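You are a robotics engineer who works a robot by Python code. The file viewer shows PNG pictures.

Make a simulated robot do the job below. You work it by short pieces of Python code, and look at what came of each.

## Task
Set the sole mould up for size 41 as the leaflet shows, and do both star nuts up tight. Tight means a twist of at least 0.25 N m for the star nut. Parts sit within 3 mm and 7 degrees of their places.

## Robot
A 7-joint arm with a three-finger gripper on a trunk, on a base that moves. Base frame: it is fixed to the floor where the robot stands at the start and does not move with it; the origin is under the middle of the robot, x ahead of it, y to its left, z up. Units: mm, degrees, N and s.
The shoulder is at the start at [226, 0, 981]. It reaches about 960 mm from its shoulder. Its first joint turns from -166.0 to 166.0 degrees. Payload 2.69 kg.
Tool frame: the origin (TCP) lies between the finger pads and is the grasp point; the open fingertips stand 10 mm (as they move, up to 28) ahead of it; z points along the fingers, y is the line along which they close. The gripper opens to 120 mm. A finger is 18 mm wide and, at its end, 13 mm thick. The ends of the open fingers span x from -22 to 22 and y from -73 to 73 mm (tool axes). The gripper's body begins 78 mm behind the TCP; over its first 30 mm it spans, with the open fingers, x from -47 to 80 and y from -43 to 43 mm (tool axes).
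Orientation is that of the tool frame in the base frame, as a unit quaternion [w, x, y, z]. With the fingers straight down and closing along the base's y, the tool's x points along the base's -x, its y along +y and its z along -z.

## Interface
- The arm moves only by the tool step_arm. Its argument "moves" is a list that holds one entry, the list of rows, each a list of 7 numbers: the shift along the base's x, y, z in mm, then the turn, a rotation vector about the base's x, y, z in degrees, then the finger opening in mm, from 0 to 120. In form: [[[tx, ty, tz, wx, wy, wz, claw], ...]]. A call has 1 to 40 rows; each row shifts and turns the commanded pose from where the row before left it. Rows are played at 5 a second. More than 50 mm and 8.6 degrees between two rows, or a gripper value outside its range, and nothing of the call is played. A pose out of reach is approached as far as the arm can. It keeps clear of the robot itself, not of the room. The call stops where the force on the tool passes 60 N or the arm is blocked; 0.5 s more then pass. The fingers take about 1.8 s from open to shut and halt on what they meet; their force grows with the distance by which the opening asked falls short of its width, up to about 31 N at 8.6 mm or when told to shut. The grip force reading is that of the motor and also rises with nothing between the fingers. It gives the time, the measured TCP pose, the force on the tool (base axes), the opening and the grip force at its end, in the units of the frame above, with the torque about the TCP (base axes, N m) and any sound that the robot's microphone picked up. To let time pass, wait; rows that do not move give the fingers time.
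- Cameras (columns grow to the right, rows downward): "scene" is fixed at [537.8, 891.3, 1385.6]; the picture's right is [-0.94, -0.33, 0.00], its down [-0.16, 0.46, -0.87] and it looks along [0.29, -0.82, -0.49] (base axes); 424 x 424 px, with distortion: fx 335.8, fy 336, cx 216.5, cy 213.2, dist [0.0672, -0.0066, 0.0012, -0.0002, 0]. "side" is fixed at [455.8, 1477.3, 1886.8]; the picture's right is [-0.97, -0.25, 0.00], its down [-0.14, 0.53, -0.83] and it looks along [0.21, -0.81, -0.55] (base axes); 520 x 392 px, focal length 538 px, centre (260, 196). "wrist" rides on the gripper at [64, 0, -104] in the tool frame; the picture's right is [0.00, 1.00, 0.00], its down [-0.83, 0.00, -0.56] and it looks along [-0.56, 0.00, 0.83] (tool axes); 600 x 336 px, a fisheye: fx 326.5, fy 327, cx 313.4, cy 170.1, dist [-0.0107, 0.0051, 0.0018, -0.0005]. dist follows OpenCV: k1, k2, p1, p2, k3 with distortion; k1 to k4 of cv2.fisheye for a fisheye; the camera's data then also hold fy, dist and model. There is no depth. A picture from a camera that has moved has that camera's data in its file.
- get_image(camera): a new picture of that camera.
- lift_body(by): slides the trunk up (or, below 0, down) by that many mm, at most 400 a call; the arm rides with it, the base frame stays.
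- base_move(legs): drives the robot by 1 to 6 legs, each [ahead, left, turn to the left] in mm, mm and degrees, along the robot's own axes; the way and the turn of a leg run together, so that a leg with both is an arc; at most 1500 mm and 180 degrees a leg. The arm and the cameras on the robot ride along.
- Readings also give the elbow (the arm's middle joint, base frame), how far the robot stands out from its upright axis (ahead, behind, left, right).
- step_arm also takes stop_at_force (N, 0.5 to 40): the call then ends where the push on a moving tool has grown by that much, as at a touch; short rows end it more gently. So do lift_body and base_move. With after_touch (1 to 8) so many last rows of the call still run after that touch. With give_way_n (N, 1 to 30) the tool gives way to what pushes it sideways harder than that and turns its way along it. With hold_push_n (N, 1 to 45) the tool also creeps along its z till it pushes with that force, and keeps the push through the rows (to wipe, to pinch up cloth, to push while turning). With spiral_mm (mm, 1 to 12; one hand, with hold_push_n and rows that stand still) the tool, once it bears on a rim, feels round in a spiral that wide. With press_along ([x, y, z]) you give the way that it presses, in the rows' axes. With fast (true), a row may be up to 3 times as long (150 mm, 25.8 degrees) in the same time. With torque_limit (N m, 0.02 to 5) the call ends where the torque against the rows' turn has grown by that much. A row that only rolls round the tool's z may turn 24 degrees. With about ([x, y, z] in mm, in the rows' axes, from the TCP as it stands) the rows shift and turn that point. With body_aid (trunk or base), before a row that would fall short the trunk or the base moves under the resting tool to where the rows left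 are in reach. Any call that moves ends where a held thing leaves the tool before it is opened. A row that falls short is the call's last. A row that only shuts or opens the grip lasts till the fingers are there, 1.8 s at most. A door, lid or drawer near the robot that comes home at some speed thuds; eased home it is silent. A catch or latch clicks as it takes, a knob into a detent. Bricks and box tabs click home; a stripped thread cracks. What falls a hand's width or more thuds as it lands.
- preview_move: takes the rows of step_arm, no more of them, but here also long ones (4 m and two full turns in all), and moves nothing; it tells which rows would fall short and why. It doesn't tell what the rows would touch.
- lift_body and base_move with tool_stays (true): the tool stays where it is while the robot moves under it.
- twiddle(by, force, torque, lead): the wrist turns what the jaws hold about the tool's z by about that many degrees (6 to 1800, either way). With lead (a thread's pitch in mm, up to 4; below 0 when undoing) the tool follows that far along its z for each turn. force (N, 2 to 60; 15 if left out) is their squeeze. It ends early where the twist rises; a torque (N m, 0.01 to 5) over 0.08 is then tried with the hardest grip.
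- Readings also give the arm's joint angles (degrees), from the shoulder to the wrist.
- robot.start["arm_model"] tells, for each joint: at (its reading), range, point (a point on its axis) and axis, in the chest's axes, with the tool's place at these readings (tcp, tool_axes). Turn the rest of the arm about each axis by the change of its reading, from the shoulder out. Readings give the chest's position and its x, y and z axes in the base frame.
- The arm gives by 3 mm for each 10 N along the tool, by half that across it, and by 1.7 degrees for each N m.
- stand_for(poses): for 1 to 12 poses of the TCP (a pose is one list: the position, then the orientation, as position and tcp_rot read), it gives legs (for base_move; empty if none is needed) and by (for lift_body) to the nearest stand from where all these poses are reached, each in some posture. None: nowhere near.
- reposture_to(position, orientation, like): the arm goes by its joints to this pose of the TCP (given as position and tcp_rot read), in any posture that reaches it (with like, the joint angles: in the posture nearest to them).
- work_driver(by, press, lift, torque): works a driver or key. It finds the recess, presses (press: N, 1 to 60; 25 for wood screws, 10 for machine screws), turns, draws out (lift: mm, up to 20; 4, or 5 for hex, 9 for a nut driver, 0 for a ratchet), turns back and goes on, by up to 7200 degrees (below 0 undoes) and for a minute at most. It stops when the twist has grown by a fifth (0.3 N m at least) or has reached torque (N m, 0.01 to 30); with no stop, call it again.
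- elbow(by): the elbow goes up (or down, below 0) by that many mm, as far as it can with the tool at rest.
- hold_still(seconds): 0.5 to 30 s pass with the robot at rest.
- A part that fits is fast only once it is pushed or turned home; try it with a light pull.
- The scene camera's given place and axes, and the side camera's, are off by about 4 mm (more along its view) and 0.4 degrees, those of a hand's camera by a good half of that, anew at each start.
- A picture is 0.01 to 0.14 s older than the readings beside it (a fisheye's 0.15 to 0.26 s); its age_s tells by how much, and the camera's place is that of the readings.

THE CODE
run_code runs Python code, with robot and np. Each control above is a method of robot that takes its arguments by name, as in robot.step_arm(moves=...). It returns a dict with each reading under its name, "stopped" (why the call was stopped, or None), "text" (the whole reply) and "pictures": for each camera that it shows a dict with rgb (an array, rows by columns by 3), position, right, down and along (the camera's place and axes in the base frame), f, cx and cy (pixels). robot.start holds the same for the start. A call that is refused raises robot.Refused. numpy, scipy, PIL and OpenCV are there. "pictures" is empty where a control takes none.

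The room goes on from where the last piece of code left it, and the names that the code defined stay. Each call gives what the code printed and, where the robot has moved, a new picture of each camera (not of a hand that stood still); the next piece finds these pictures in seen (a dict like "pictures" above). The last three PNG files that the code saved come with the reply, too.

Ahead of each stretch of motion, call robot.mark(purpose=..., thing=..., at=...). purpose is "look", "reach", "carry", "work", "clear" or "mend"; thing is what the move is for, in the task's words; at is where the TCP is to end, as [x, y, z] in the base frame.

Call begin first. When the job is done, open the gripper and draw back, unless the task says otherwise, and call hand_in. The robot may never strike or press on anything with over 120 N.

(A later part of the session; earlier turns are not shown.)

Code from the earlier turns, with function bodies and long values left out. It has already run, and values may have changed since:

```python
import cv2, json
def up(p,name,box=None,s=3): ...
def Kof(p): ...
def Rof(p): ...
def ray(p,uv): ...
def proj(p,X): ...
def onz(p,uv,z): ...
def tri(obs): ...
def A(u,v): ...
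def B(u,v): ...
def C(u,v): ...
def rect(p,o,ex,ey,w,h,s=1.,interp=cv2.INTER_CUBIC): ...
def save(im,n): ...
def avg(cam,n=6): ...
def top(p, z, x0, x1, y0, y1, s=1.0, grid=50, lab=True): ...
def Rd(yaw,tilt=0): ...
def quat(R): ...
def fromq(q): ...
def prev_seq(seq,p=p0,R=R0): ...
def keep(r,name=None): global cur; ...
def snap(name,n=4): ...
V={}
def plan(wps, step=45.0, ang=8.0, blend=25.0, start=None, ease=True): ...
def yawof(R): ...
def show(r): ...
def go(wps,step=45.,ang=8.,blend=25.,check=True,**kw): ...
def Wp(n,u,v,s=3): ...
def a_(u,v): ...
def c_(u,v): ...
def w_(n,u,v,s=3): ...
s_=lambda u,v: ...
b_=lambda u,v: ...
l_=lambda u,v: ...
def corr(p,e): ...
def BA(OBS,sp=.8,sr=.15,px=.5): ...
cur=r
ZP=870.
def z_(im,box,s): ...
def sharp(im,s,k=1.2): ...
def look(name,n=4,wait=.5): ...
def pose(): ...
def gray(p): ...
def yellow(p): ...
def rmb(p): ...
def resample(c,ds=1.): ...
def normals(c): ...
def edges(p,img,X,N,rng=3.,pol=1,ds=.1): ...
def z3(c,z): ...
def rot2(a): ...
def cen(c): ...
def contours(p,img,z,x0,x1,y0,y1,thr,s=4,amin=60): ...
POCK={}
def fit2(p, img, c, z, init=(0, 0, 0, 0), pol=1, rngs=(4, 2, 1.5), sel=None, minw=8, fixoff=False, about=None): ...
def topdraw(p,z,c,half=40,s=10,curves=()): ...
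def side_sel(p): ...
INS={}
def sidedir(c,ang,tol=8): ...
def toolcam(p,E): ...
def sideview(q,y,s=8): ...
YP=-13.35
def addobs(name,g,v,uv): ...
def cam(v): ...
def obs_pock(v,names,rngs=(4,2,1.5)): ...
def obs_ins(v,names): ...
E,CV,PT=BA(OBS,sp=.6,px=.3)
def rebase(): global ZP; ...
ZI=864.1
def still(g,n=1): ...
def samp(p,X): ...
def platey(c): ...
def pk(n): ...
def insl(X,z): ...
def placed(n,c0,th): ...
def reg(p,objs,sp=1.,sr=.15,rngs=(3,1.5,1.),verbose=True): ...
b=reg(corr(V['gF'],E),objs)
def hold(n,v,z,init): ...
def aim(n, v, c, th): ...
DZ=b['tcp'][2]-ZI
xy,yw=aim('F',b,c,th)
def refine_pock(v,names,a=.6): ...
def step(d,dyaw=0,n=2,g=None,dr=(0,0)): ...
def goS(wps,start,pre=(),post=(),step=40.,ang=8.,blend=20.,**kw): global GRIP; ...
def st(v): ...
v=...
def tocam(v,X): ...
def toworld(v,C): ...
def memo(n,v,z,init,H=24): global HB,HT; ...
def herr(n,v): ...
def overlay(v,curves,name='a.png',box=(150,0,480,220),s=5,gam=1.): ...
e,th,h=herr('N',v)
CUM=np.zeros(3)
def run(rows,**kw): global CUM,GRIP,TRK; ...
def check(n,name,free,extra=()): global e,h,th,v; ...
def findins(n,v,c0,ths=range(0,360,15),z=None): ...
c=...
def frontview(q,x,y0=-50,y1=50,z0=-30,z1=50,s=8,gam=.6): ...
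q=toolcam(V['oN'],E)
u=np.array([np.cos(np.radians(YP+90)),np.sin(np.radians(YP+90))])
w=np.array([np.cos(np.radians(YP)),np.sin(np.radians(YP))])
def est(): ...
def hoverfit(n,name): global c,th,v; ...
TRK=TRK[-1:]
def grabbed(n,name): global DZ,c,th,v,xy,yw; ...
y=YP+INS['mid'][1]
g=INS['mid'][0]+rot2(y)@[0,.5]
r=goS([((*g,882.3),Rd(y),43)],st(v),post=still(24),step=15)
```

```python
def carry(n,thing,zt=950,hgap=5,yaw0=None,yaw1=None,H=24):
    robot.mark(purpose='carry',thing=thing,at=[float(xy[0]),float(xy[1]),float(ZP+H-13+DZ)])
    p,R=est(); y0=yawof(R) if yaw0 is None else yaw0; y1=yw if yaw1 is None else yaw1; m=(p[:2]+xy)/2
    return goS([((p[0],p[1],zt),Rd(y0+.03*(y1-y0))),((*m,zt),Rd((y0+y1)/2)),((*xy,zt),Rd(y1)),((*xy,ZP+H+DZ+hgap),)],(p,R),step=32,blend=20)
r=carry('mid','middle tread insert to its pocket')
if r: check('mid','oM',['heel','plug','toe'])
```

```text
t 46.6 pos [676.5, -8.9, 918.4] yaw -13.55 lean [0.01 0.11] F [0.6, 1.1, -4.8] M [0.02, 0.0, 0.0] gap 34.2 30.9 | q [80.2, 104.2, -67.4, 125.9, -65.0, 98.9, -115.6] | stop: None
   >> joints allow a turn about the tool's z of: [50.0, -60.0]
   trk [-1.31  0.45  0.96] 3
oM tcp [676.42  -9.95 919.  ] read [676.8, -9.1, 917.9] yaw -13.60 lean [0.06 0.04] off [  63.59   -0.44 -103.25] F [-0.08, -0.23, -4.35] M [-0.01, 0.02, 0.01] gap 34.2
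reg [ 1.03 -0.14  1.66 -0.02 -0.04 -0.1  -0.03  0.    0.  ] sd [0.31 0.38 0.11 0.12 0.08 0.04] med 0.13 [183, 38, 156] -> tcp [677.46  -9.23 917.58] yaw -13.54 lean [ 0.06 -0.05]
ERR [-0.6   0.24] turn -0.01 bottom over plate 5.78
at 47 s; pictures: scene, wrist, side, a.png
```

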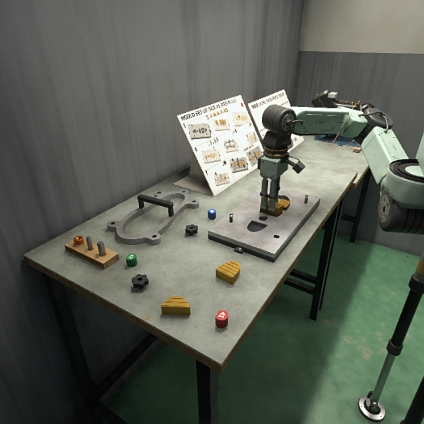

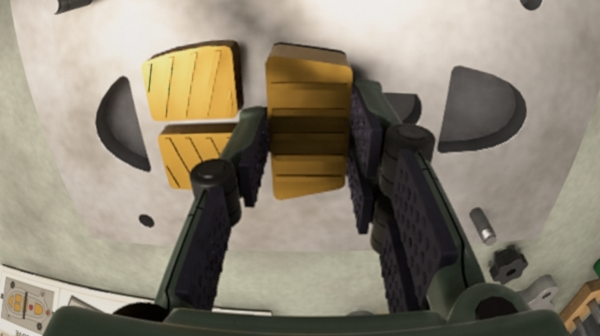

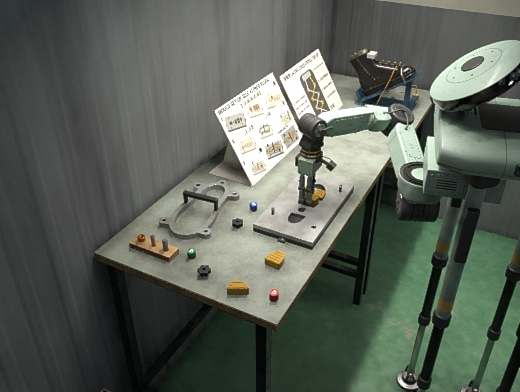

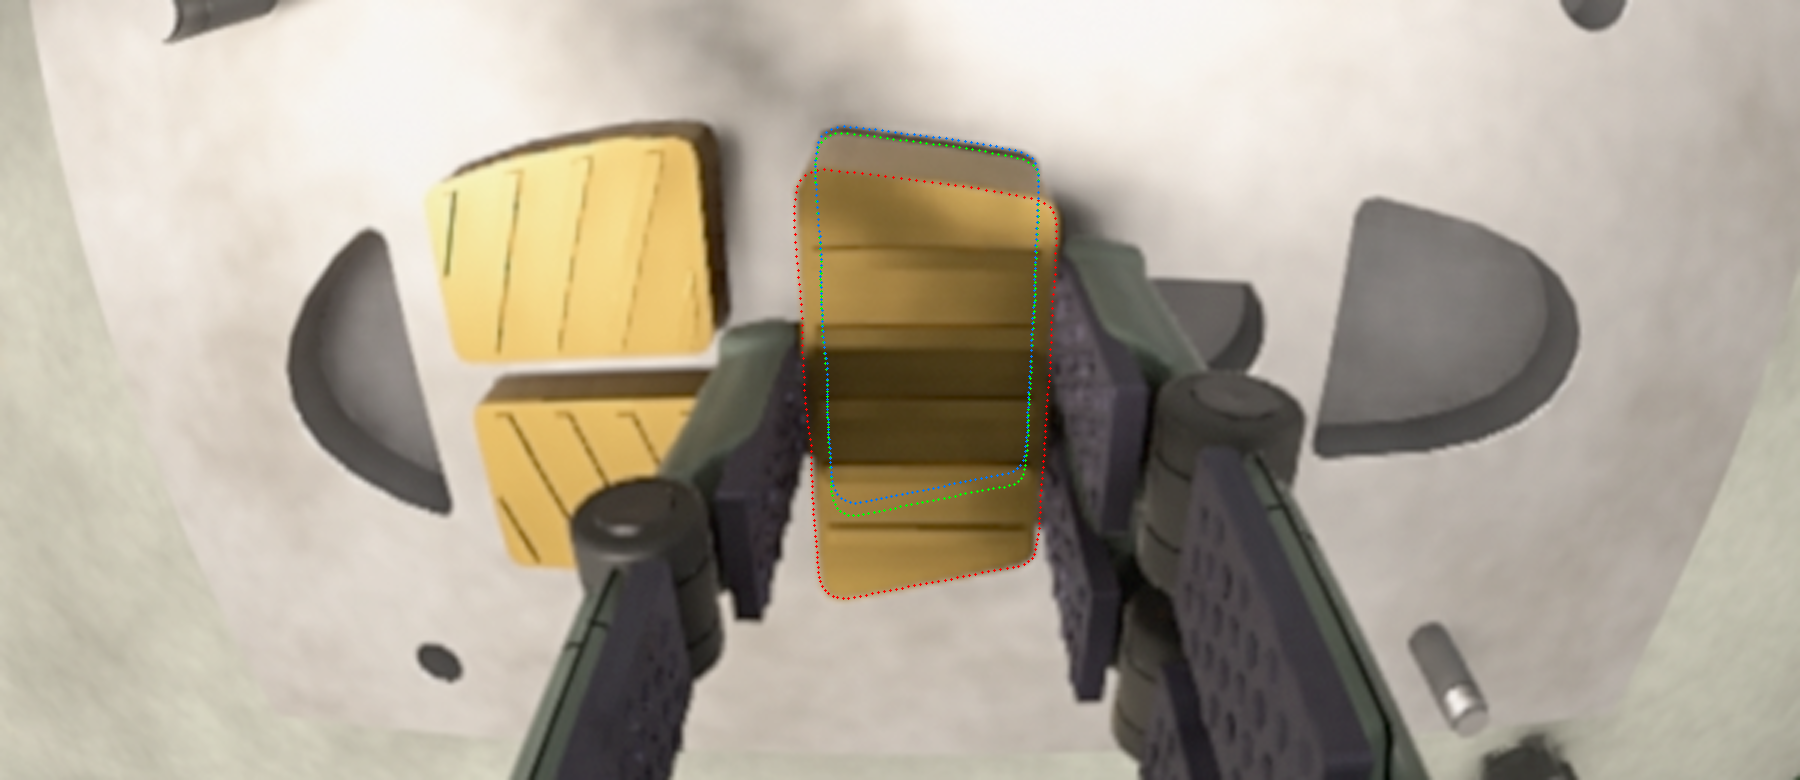

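```python
def lower(e,th,h,depth=13,extra=2.5,F=7):
    a=max(0,h-2.5)
    return run(step([-e[0],-e[1],-a],-th,1)+step([0,0,-(h-a)-2],0,2)+step([0,0,-(depth-2+extra)],0,int(np.ceil((depth-2+extra)/3.6))),stop_at_force=F)
lower(e,th,h); check('mid','iM',['heel','plug','toe'])
```

```text
t 49.3 pos [678.2, -9.9, 899.0] yaw -13.55 lean [-0.1   0.13] F [0.3, -0.7, -2.1] M [0.02, 0.1, -0.05] gap 34.2 30.9 | q [80.1, 102.8, -69.8, 127.0, -67.4, 97.7, -115.4] | stop: stopped in row 7: the force on the tool changed by as much as was asked; the commanded pose now lies on the row's line, as far along as the tool got
   >> joints allow a turn about the tool's z of: [60.0, -60.0]
   >> stopped in row 7: the force on the tool changed by as much as was asked; the commanded pose now lies on the row's line, as far along as the tool got
   trk [0. 0. 0.] 1
iM tcp [678.48  -8.92 899.52] read [678.2, -9.9, 899.0] yaw -13.59 lean [-0.06  0.09] off [  63.59   -0.38 -103.29] F [-0.31, -0.17, -2.65] M [0.0, 0.07, 0.0] gap 34.2
reg [-0.29  0.27  0.8  -0.02 -0.14 -0.12 -0.04  0.    0.  ] sd [0.28 0.34 0.09 0.12 0.07 0.03] med 0.11 [183, 34, 156] -> tcp [679.04  -9.67 899.04] yaw -13.57 lean [-0.08 -0.1 ]
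ERR [ 0.88 -0.17] turn -0.05 bottom over plate -12.73
at 50 s; pictures: scene, wrist, side, a.png
```

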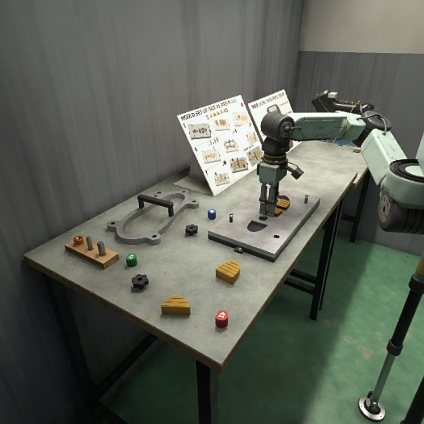

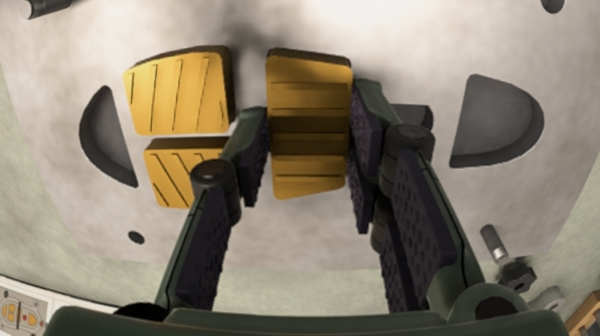

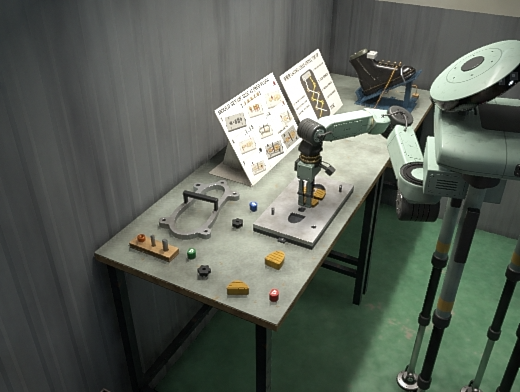

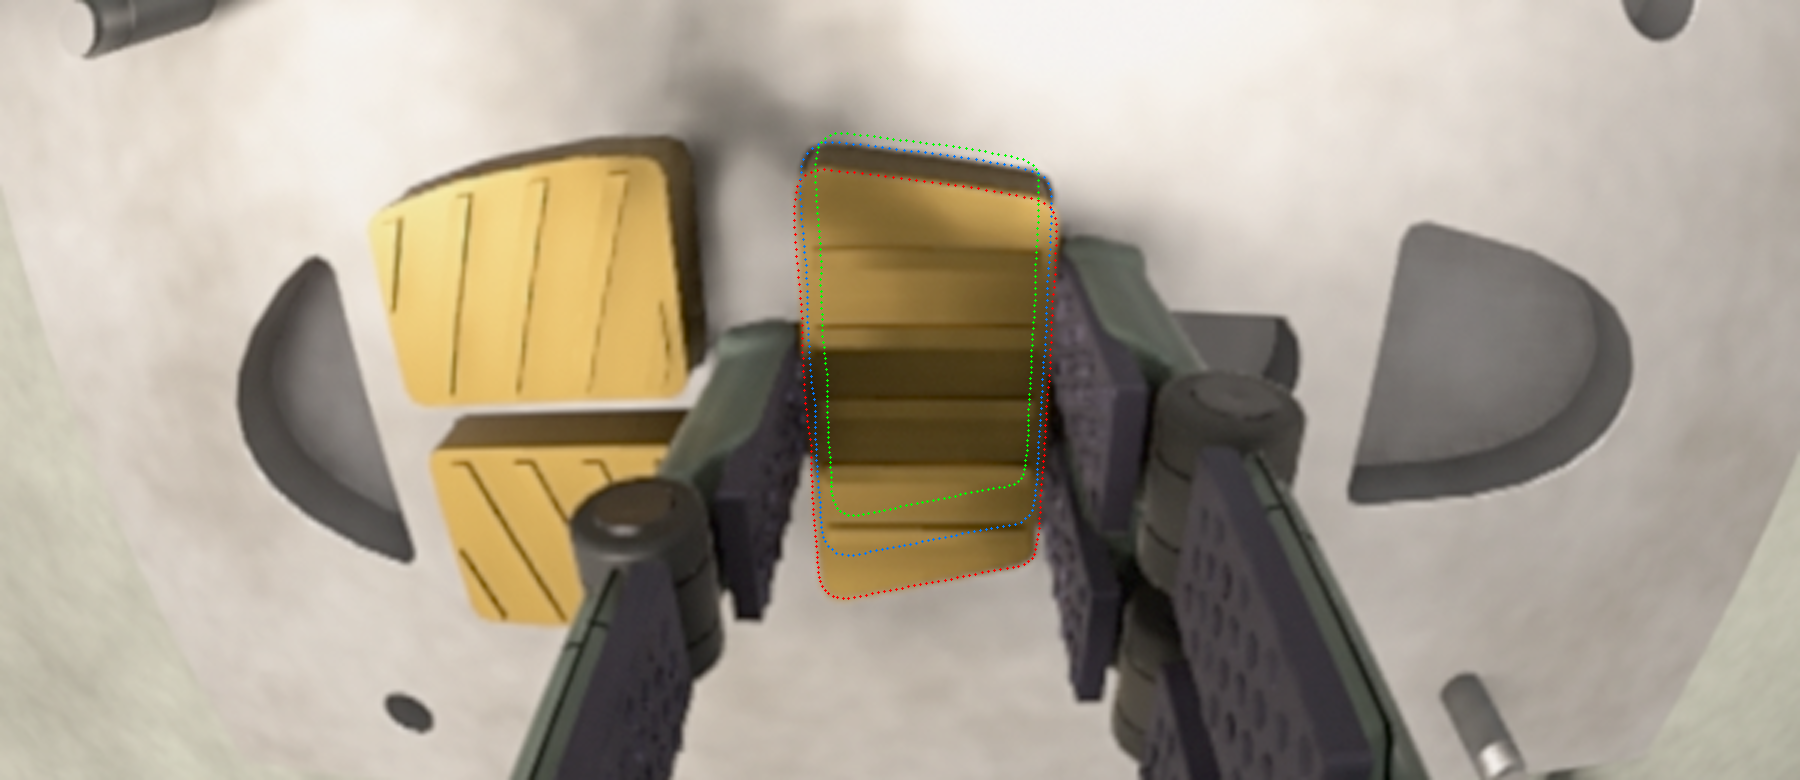

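```python
robot.mark(purpose='clear',thing='middle tread insert',at=[678,-10,899])
r=run(still(38.6))
if r['finger_gap']>36:
    y=YP+INS['toe'][1]; g=INS['toe'][0]+rot2(y)@[0,-2.8]
    robot.mark(purpose='reach',thing='toe tread insert',at=[float(g[0]),float(g[1]),882])
    p,R=est()
    r=goS([((p[0],p[1],915),),((p[0],p[1],945),Rd(-12)),((*g,945),Rd(y),48),((*g,905),)],(p,R),blend=25)
    if r: hoverfit('toe','hT')
```

```text
t 50.4 pos [678.3, -9.9, 899.0] yaw -13.55 lean [-0.1   0.13] F [0.4, 0.0, 0.1] M [-0.02, 0.02, -0.02] gap 38.7 0.0 | q [80.0, 102.8, -69.8, 127.0, -67.4, 97.7, -115.4] | stop: None
   >> mean force: [-0.06, 0.05, -0.87]
   >> joints allow a turn about the tool's z of: [60.0, -60.0]
   trk [0.05 0.   0.  ] 2
t 53.9 pos [793.3, 425.1, 906.8] yaw 15.29 lean [0.1  0.13] F [-0.2, 0.7, 0.2] M [0.01, 0.02, -0.03] gap 47.4 0.1 | q [3.9, 107.5, -86.6, 79.5, -73.4, 96.2, -118.1] | stop: None
   >> joints allow a turn about the tool's z of: [290.0, -50.0]
   trk [0.45 0.57 1.3 ] 3
hT tcp [793.21 425.93 906.47] read [793.2, 425.0, 907.0] yaw 15.33 lean [0.16 0.17] off [  63.58   -0.32 -103.25] F [-0.32, 0.19, 0.17] M [0.01, -0.01, -0.02] gap 47.4
held toe [792.01 428.03] [28.13 -0.5 ] 0.14 0.26 136
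at 54 s; pictures: scene, wrist, side, a.png
```

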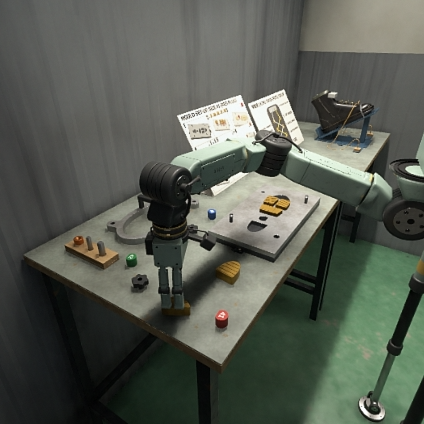

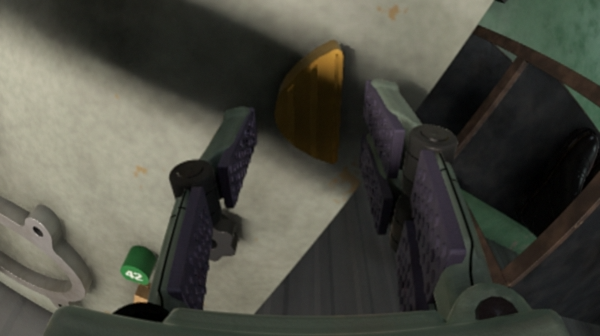

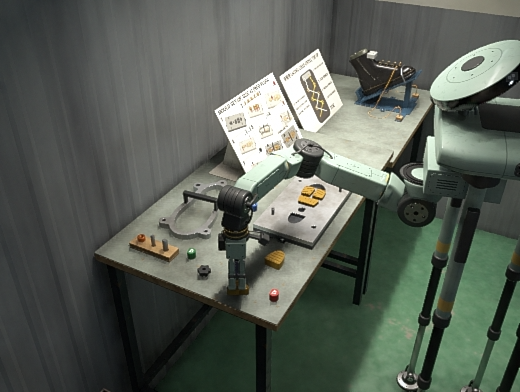

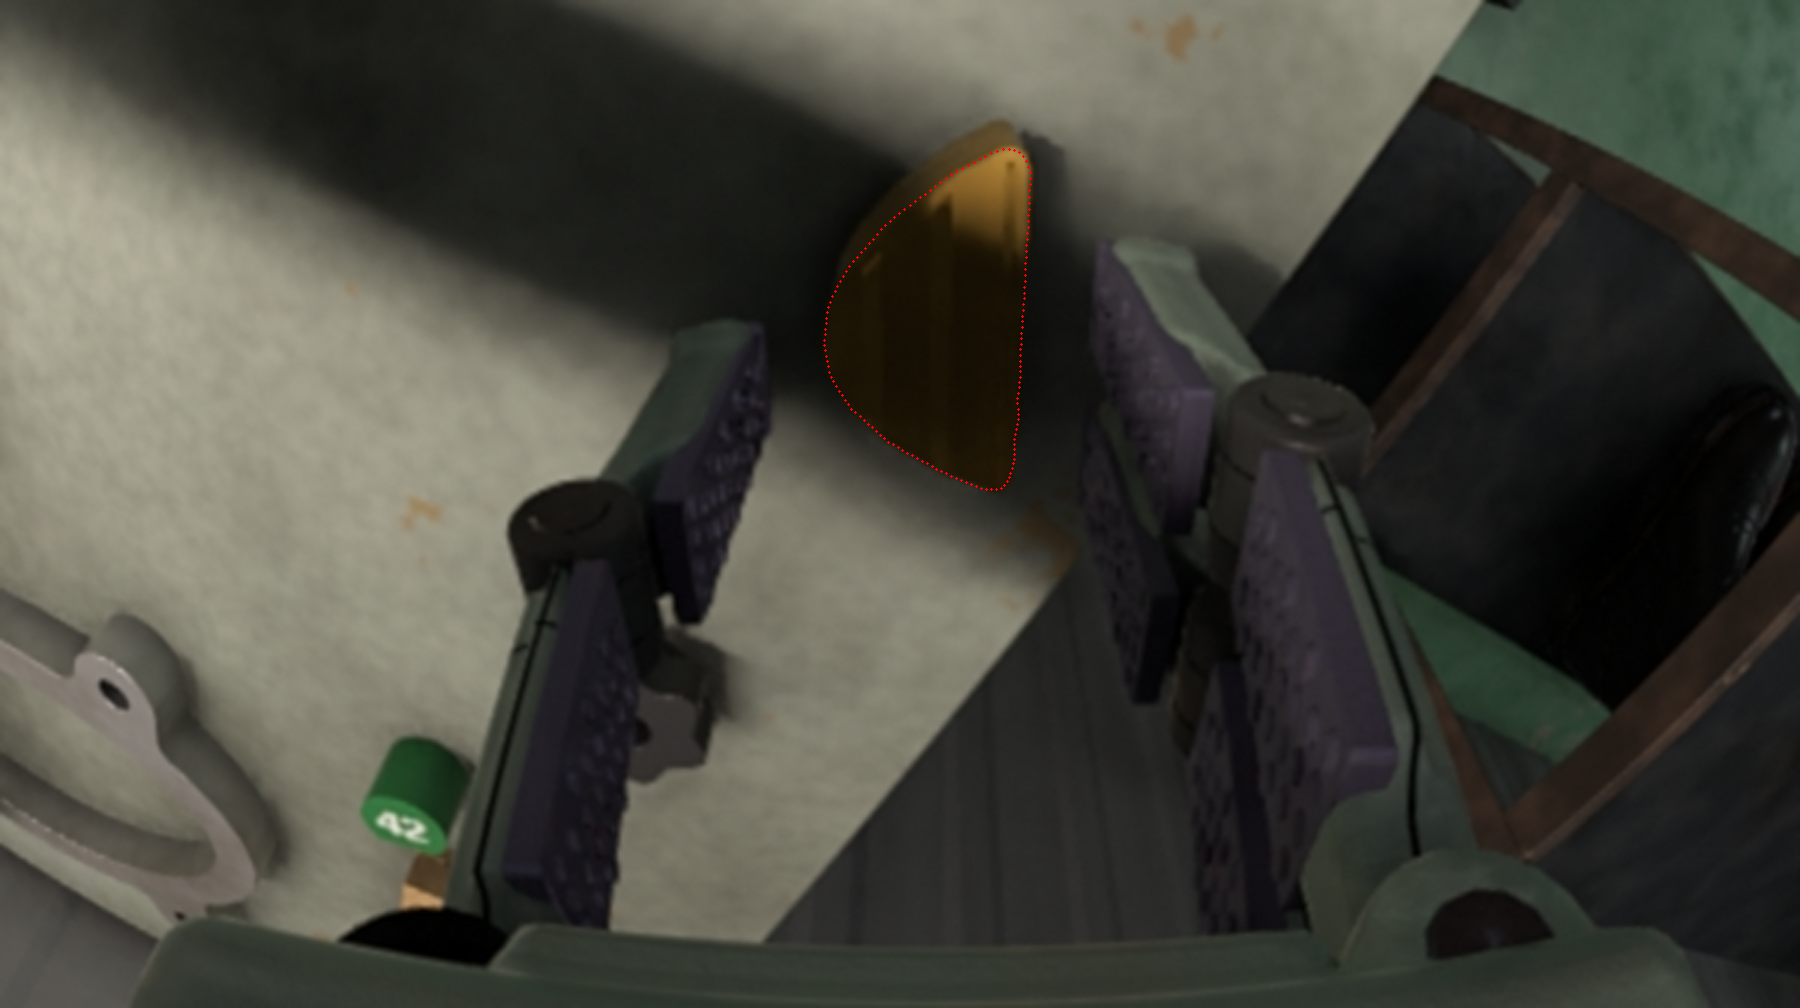

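```python
y=YP+INS['toe'][1]; g=INS['toe'][0]+rot2(y)@[0.5,-2.8]
r=goS([((*g,881.8),Rd(y),41)],st(v),post=still(22),step=15)
grabbed('toe','gT')
```

```text
t 56.2 pos [791.5, 423.3, 880.6] yaw 14.82 lean [0.1  0.13] F [0.3, 0.6, -0.1] M [-0.01, -0.01, 0.0] gap 32.0 29.7 | q [4.6, 105.6, -88.0, 81.5, -74.9, 94.0, -116.9] | stop: None
   >> joints allow a turn about the tool's z of: [290.0, -50.0]
   trk [-1.01 -0.56 -0.17] 4
gT tcp [792.74 424.43 880.23] read [791.5, 423.3, 880.6] yaw 14.92 lean [0.2  0.17] off [  63.49   -0.28 -103.23] F [0.39, 0.49, -0.33] M [0.02, 0.01, -0.03] gap 32.0
held toe [791.95 427.49] [27.68 -0.45] 0.12 0.28 107
held toe [791.96 427.49] [27.7  -0.46] 0.12 0.28 106
aim [ 659.58 -122.13] -12.75812438805519 DZ 16.314860509927826
at 57 s; pictures: scene, wrist, side, b.png
```

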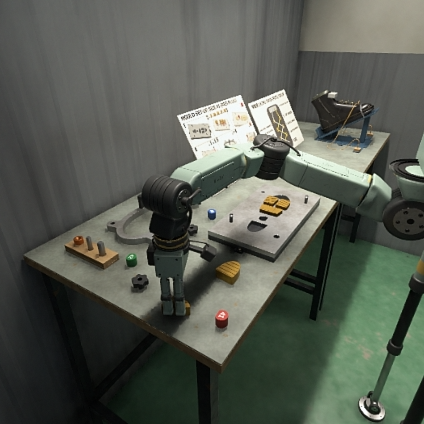

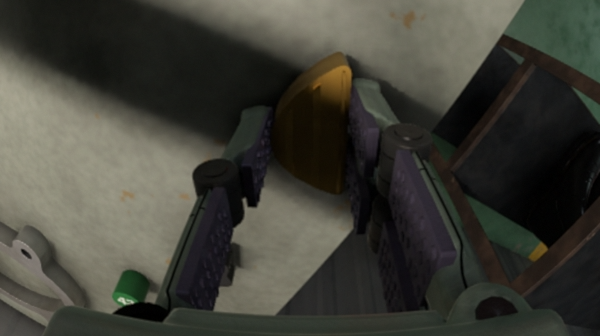

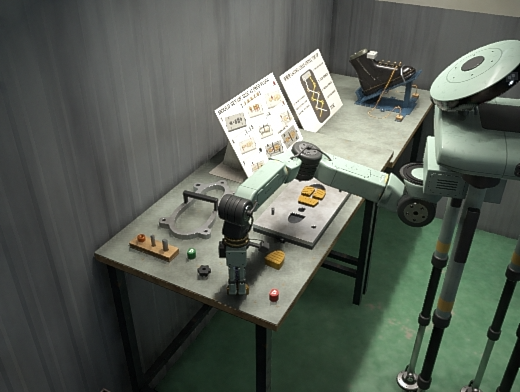

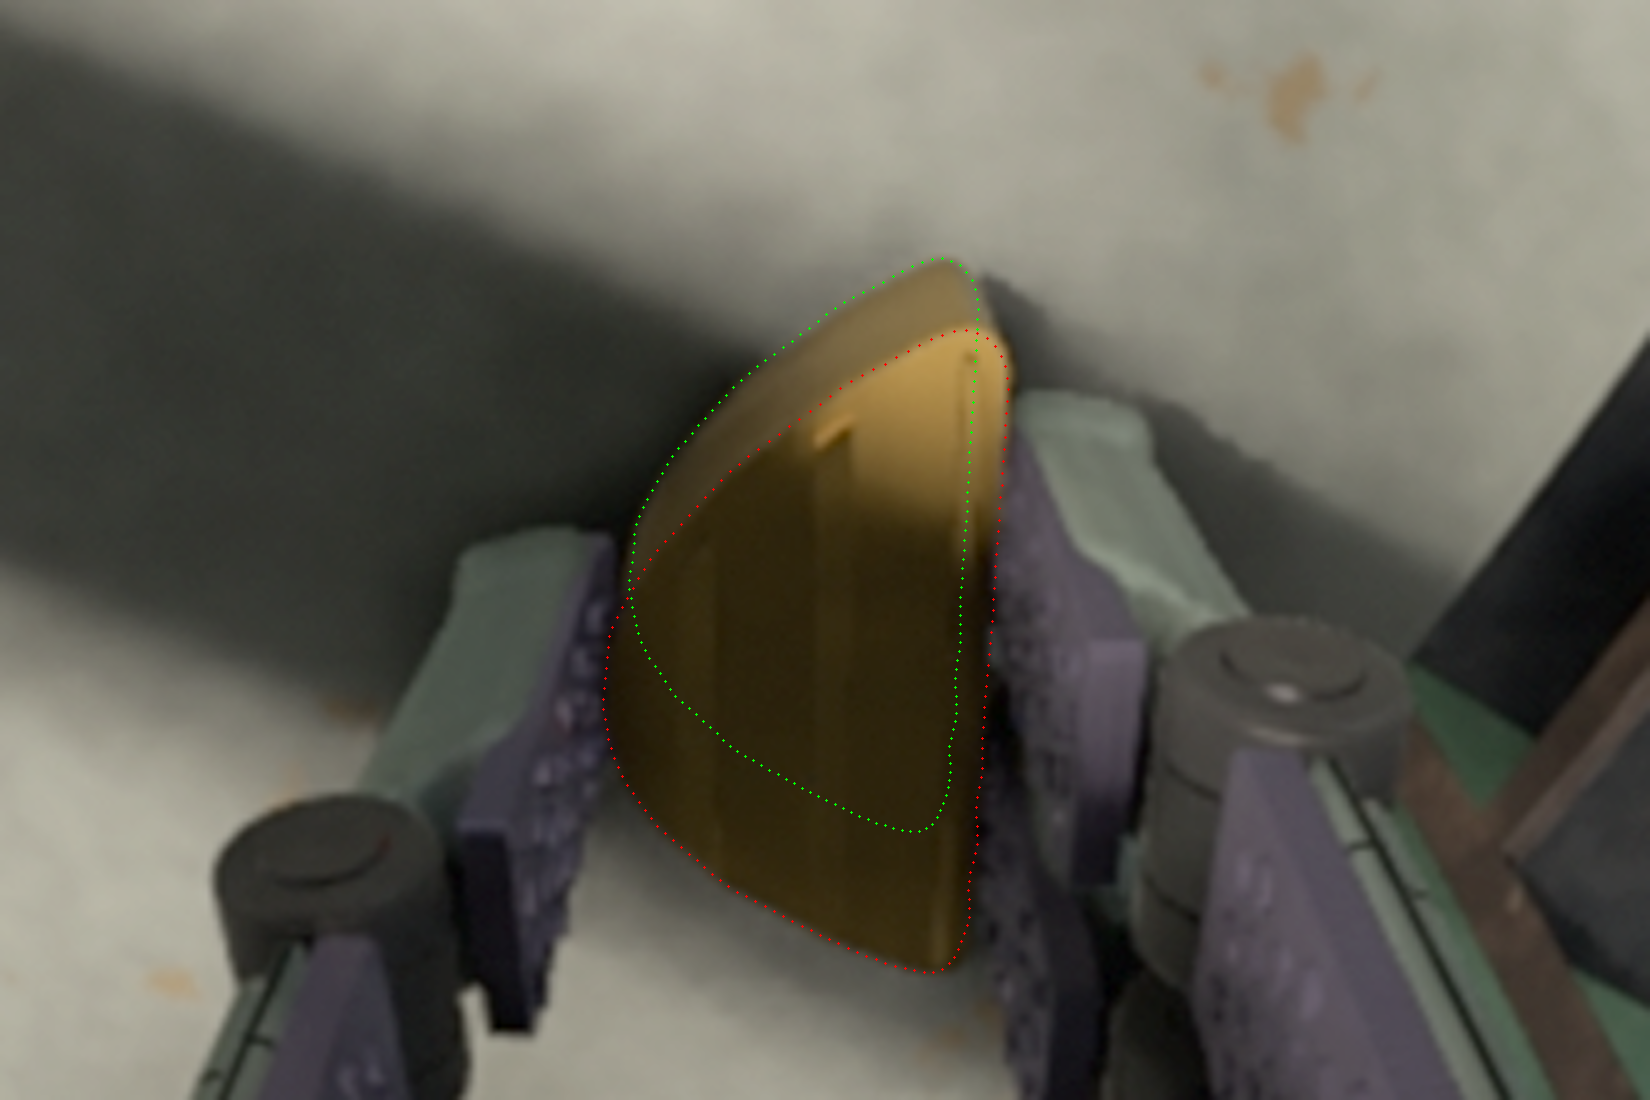

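```python
def circ(c,r,n=None): n=n or max(24,int(2*np.pi*r)); t=np.arange(n)*2*np.pi/n; return np.c_[c[0]+r*np.cos(t),c[1]+r*np.sin(t)]
def fitc(v,c,r,z,pol=1,img=None,rngs=(3,1.5,1),minw=6,sel=None,fixoff=False):
    x,X,md,rms,m=fit2(v,gray(v) if img is None else img,circ(c,r,60),z,pol=pol,rngs=rngs,minw=minw,sel=sel,fixoff=fixoff); return np.r_[X.mean(0),r+x[3],rms,m]
CV['gF']=b if isinstance(b,dict) else None
for k in ['oM','iM']: print(k,'hole2',fitc(CV[k],PT['hole2'],6,ZP),'hole',fitc(CV[k],PT['hole'],8,ZP))
for k in ['oN','iN','start']: print(k,'hole',fitc(CV[k],PT['hole'],8,ZP))
print('b1',fitc(CV['b1'],PT['hole2'],6,ZP))
for k in ['oM','iM']:
    for z in (879,880,881): hold('N',CV[k],z,(cen(POCK['N']),0))
U=np.array([np.cos(np.radians(YP+90)),np.sin(np.radians(YP+90))]); W=np.array([np.cos(np.radians(YP)),np.sin(np.radians(YP))])
def rmg(p): f=np.asarray(p['rgb'],float); return f[...,0]+f[...,2]-2*f[...,1]
print([ (PT[k][:2]@U,PT[k][:2]@W) for k in ['pl1','pl2','pl3']])
yw=-13.4
r=carry('toe','toe tread insert to its pocket',zt=945)
if r: p=look('oT'); up(p,'a.png')
```

```text
oM hole2 [ 729.58 -140.64    6.01    0.2    60.  ] hole [635.06 118.04   8.08   0.04  21.  ]
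iM hole2 [ 729.63 -140.6     6.06    0.24   60.  ] hole [635.04 118.03   8.15   0.05  25.  ]
oN hole [634.6  118.01   8.07   0.2   60.  ]
iN hole [634.72 117.71   8.04   0.23  60.  ]
start hole [634.76 118.27   7.87   0.23  60.  ]
b1 [ 729.55 -140.95    5.75    0.19   60.  ]
held N [647.31 -61.53] [-0.16 -0.33] 0.1 0.18 159
held N [647.1  -61.05] [-0.15 -0.49] 0.1 0.18 159
held N [646.88 -60.56] [-0.16 -0.64] 0.1 0.17 159
held N [647.43 -61.58] [-0.1  -0.39] 0.1 0.15 159
held N [647.18 -61.02] [-0.07 -0.56] 0.1 0.14 159
held N [646.94 -60.46] [-0.07 -0.73] 0.09 0.12 159
[(np.float64(336.24690948857614), np.float64(563.5279021855185)), (np.float64(336.73304441064676), np.float64(766.4374803429637)), (np.float64(-32.70304385455679), np.float64(563.6124059685008))]
t 61.6 pos [657.4, -124.3, 913.2] yaw -13.21 lean [-0.27 -0.32] F [-0.2, 0.4, -2.7] M [-0.01, -0.01, 0.0] gap 32.0 29.3 | q [95.7, 105.6, -70.7, 121.7, -66.6, 97.9, -136.3] | stop: None
   >> joints allow a turn about the tool's z of: [40.0, -40.0]
   trk [-1.74 -1.74 -0.91] 5
oT tcp [ 657.57 -123.09  912.41] read [657.8, -123.1, 912.8] yaw -13.26 lean [-0.34 -0.34] off [  63.51   -0.28 -103.21] F [0.19, -0.2, -2.69] M [0.0, -0.02, 0.0] gap 32.0
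at 62 s; pictures: scene, wrist, side, a.png
```

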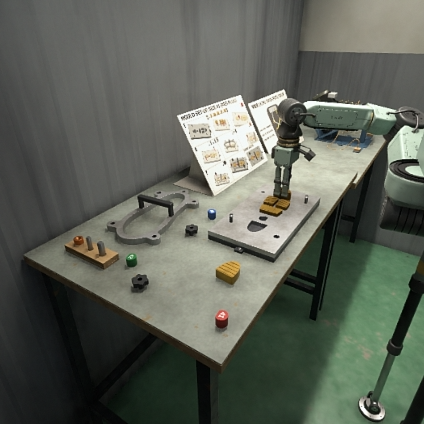

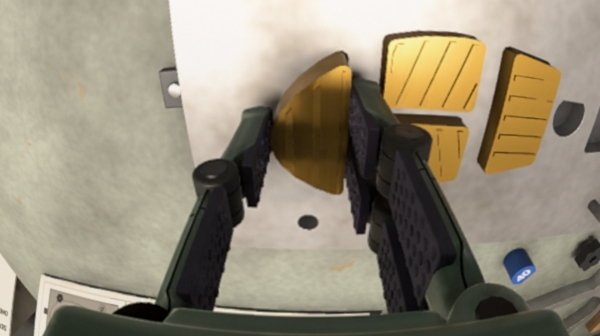

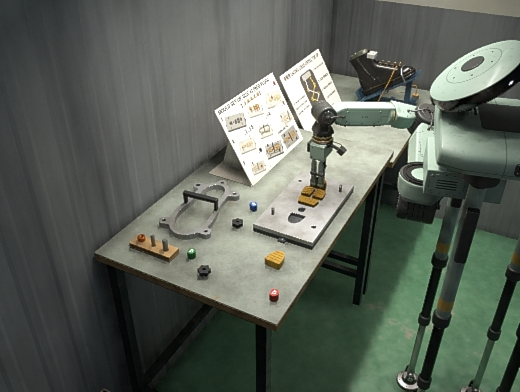

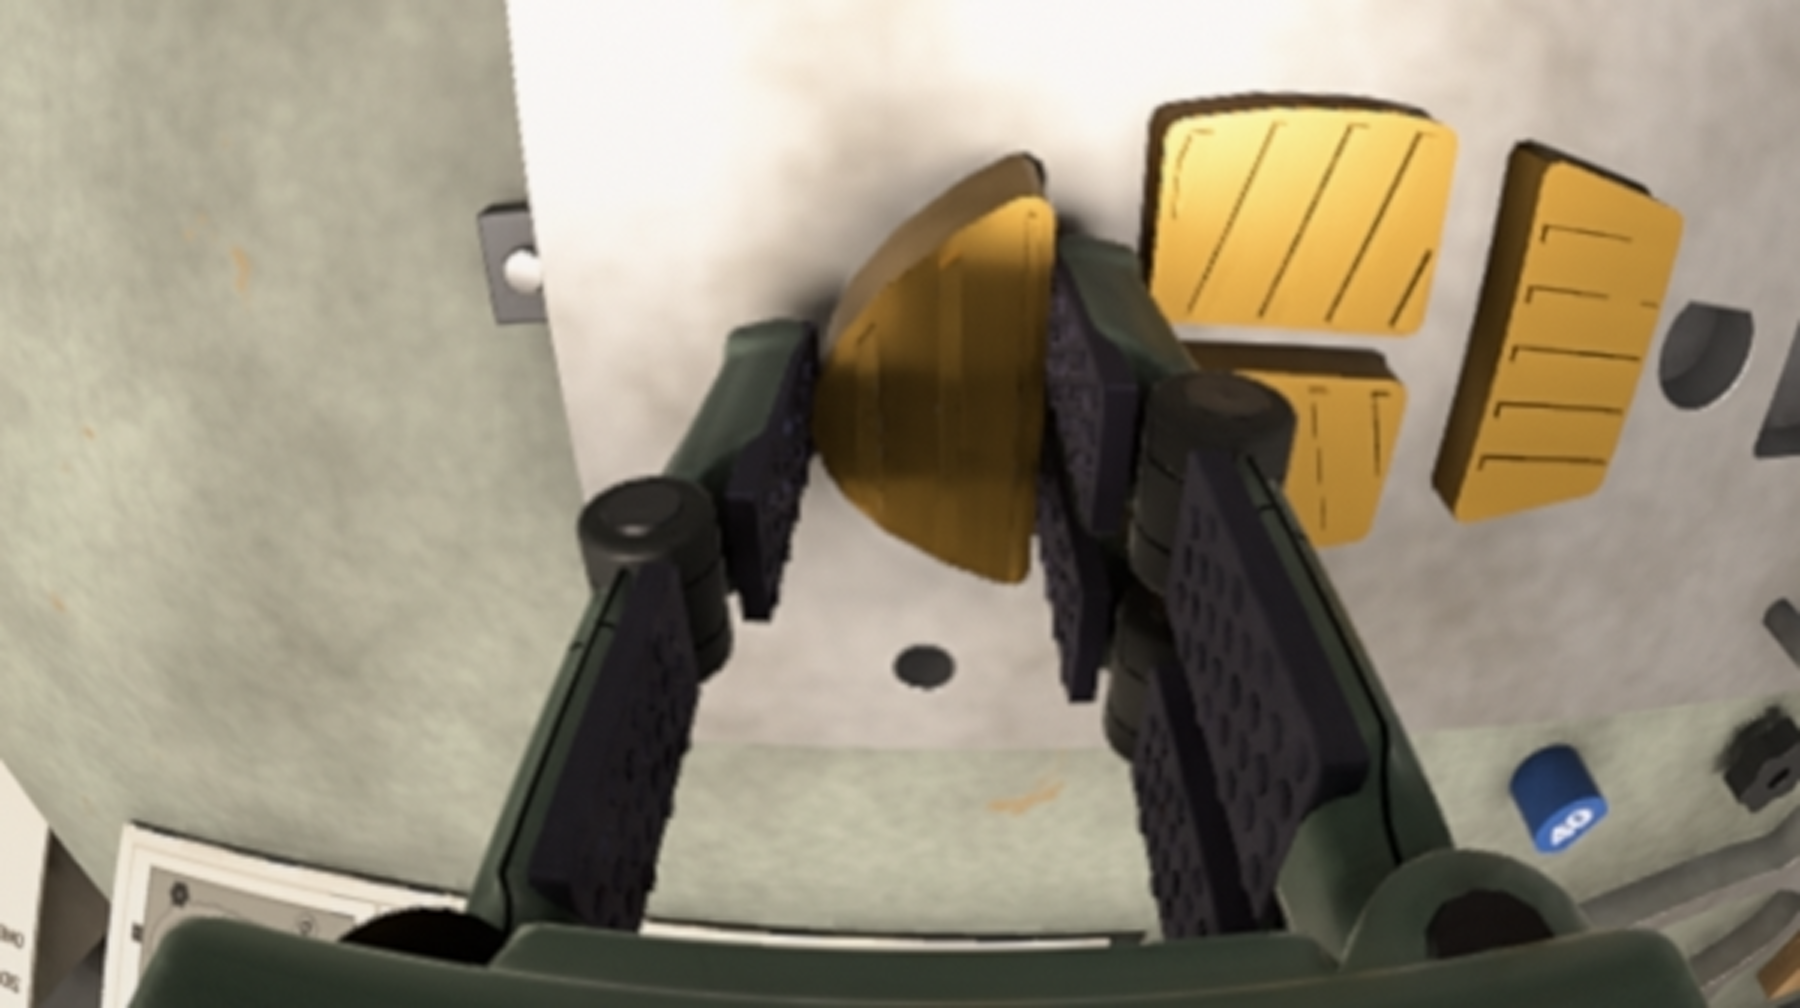

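```python
POCK['h2']=circ((729.6,-140.65),6.03,60); POCK['h1']=circ((634.8,118.0),8.05,60)
SEAT={'N':insl(placed('N',(647.15,-61.03),-.1),880.)}
v=reg(corr(V['oT'],E),[pk('plug'),pk('h2'),SEAT['N']]); CV['oT']=v
e,th,h=herr('toe',v)
zt=toworld(v,HT)[:,2].mean(); hold('toe',v,zt,(cen(POCK['toe'])+e,0)); print(cen(toworld(v,HT)[:,:2]))
c,t,X=hold('mid',v,880,(cen(POCK['mid']),0)); SEAT['mid']=insl(placed('mid',c,t),880.); print(cen(POCK['mid']))
overlay(v,[toworld(v,HT),toworld(v,HB),z3(POCK['toe'],ZP)],gam=.7);
```

```text
reg [ 0.28  1.1   0.09 -0.02  0.   -0.05  0.01 -0.51  0.  ] sd [0.22 0.35 0.21 0.11 0.07 0.05] med 0.16 [85, 60, 125] -> tcp [ 658.62 -123.03  912.97] yaw -13.21 lean [-0.32 -0.37]
ERR [-1.34 -1.17] turn -0.43 bottom over plate 3.58
held toe [ 659.13 -119.94] [-0.42 -0.54] 0.1 0.22 152
[ 659.2  -120.08]
held mid [678.53 -10.06] [-0.21 -0.5 ] 0.15 0.2 194
[677.72  -9.94]
at 62 s; pictures: a.png
```

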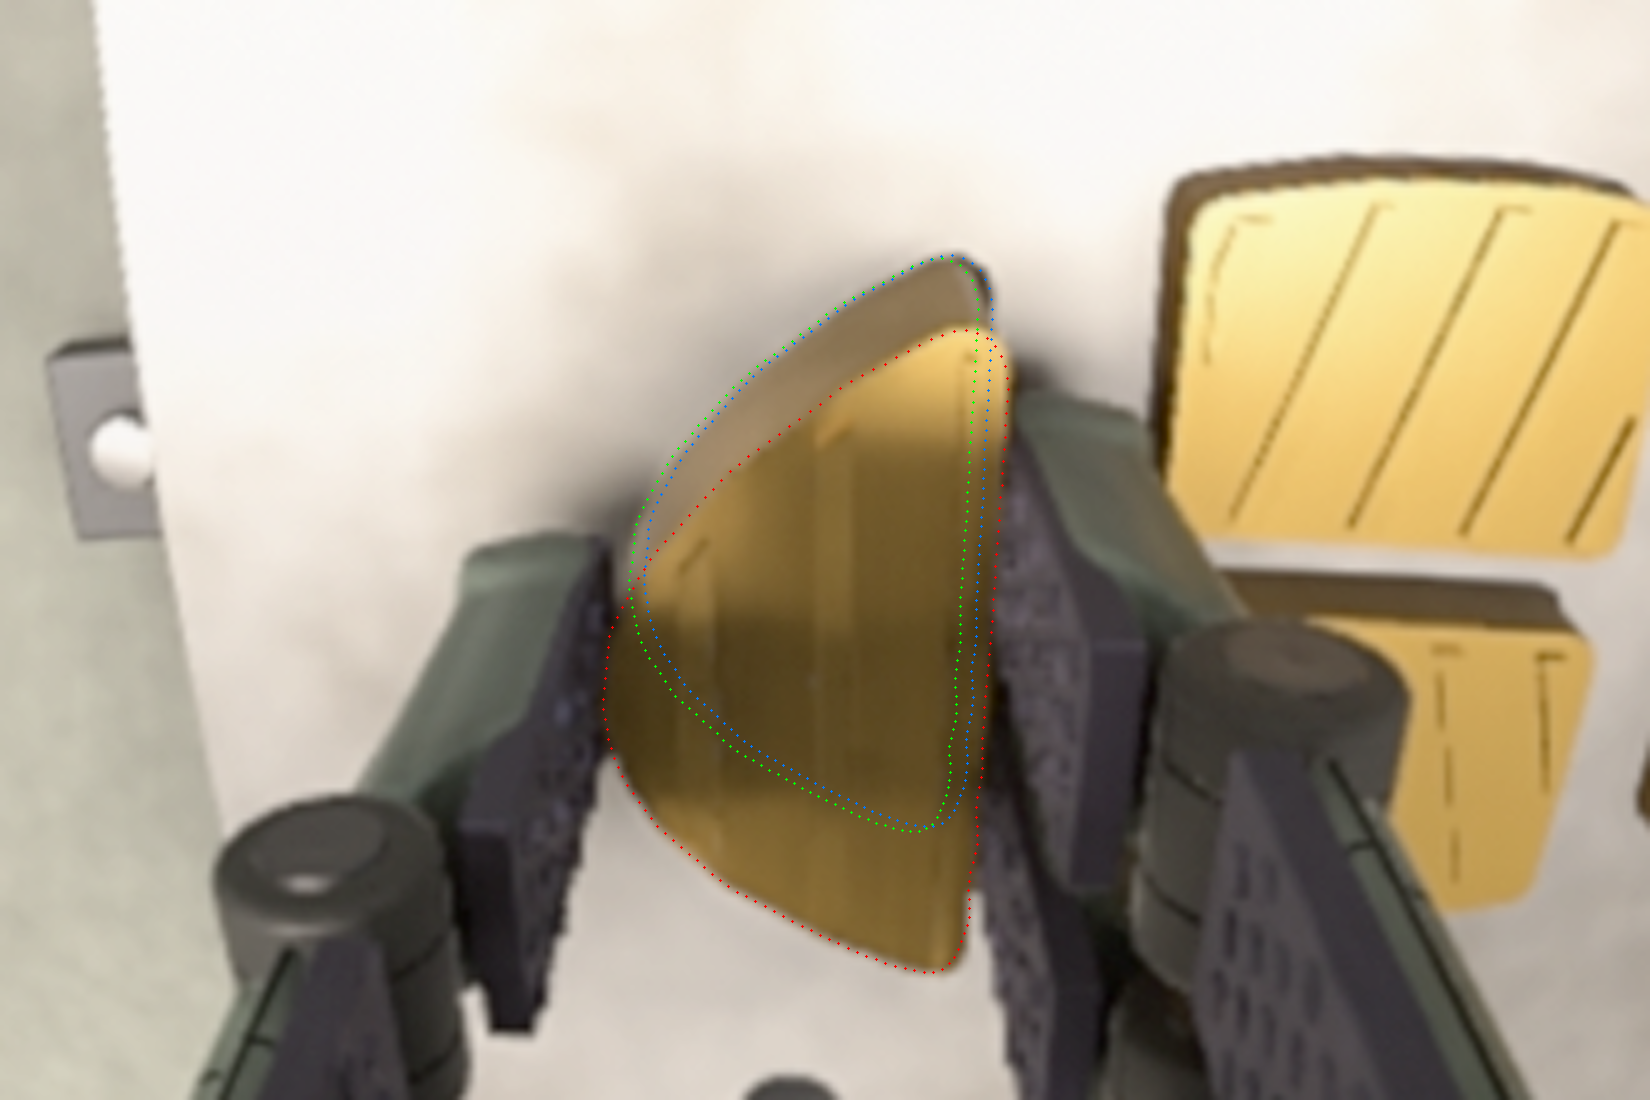

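```python
lower(e*.9,-.3,h,extra=1.5); check('toe','iT',['plug','h2'],[SEAT['N'],SEAT['mid']])
```

```text
t 64.2 pos [660.7, -121.3, 898.5] yaw -13.33 lean [-0.37 -0.19] F [0.2, -0.8, -2.5] M [-0.03, 0.0, -0.02] gap 32.0 30.4 | q [95.3, 104.6, -72.5, 122.6, -68.3, 96.7, -135.8] | stop: stopped in row 7: the force on the tool changed by as much as was asked; the commanded pose now lies on the row's line, as far along as the tool got
   >> joints allow a turn about the tool's z of: [50.0, -40.0]
   >> stopped in row 7: the force on the tool changed by as much as was asked; the commanded pose now lies on the row's line, as far along as the tool got
   trk [0. 0. 0.] 1
iT tcp [ 660.17 -121.49  898.9 ] read [660.7, -121.3, 898.5] yaw -13.26 lean [-0.24 -0.34] off [  63.53   -0.3  -103.23] F [-0.19, 0.17, -2.8] M [-0.02, -0.02, -0.05] gap 32.0
reg [-0.17  0.47  0.64  0.05 -0.01 -0.06  0.05 -0.48  0.  ] sd [0.18 0.28 0.17 0.09 0.07 0.05] med 0.14 [81, 60, 122, 194] -> tcp [ 660.77 -121.83  898.57] yaw -13.22 lean [-0.3  -0.37]
ERR [0.8  0.03] turn -0.44 bottom over plate -10.80
at 65 s; pictures: scene, wrist, side, a.png
```

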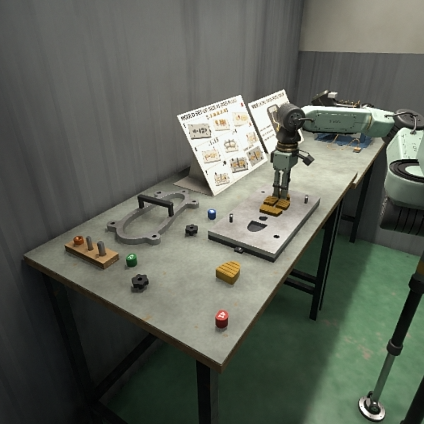

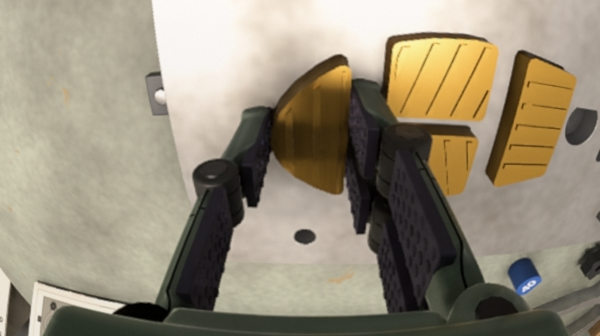

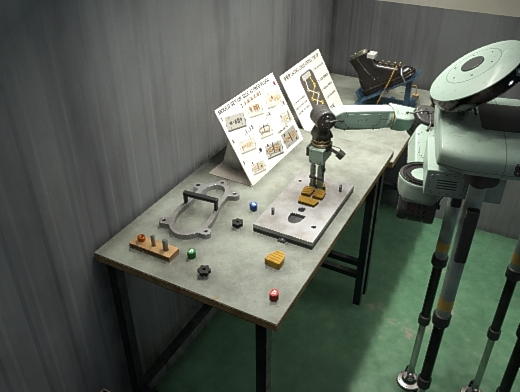

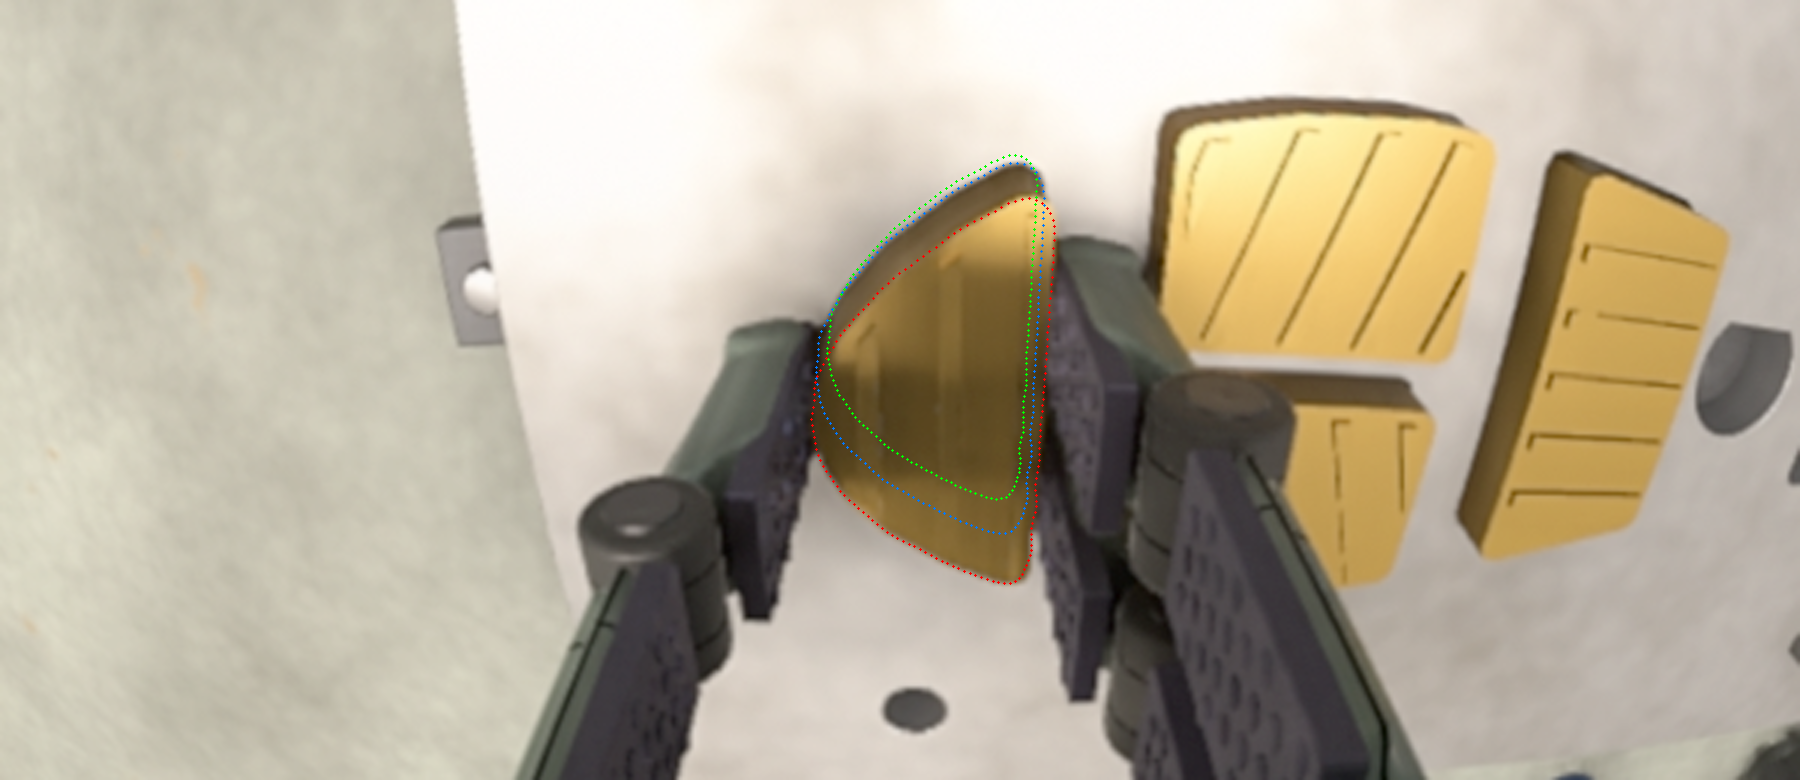

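```python
robot.mark(purpose='clear',thing='toe tread insert',at=[660,-122,899])
r=run(still(36.4))
if r['finger_gap']>34:
    y=YP-180+INS['heel'][1]; g=INS['heel'][0]+rot2(y)@[0,-3.45]
    robot.mark(purpose='reach',thing='heel tread insert',at=[float(g[0]),float(g[1]),882])
    p,R=est()
    r=goS([((p[0],p[1],915),),((p[0],p[1],938),Rd(-13.5)),((*g,938),Rd(y),68),((*g,904),)],(p,R),blend=25)
    if r: hoverfit('heel','hH')
```

```text
t 65.3 pos [659.6, -122.0, 898.5] yaw -13.21 lean [-0.14 -0.21] F [-0.5, -0.1, -0.4] M [0.02, 0.0, 0.03] gap 36.7 0.2 | q [95.3, 104.5, -72.4, 122.7, -68.2, 96.7, -135.6] | stop: None
   >> mean force: [0.26, -0.17, -0.58]
   >> joints allow a turn about the tool's z of: [50.0, -40.0]
   trk [-0.55 -0.35  0.  ] 2
t 68.5 pos [716.6, 282.5, 903.4] yaw -18.19 lean [0.28 0.3 ] F [-0.3, 0.1, -0.4] M [-0.04, -0.01, 0.01] gap 68.8 0.0 | q [30.7, 107.9, -77.5, 111.7, -68.9, 94.2, -77.7] | stop: None
   >> joints allow a turn about the tool's z of: [250.0, -100.0]
   trk [ 0.34  1.42 -0.17] 3
hH tcp [718.06 283.13 903.11] read [716.5, 282.5, 903.4] yaw -18.24 lean [0.17 0.14] off [  63.47   -0.25 -103.22] F [-0.01, 0.11, -0.02] M [0.01, 0.0, 0.0] gap 68.8
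held heel [717.99 284.94] [175.   -0.5] 0.19 0.3 169
at 69 s; pictures: scene, wrist, side, a.png
```

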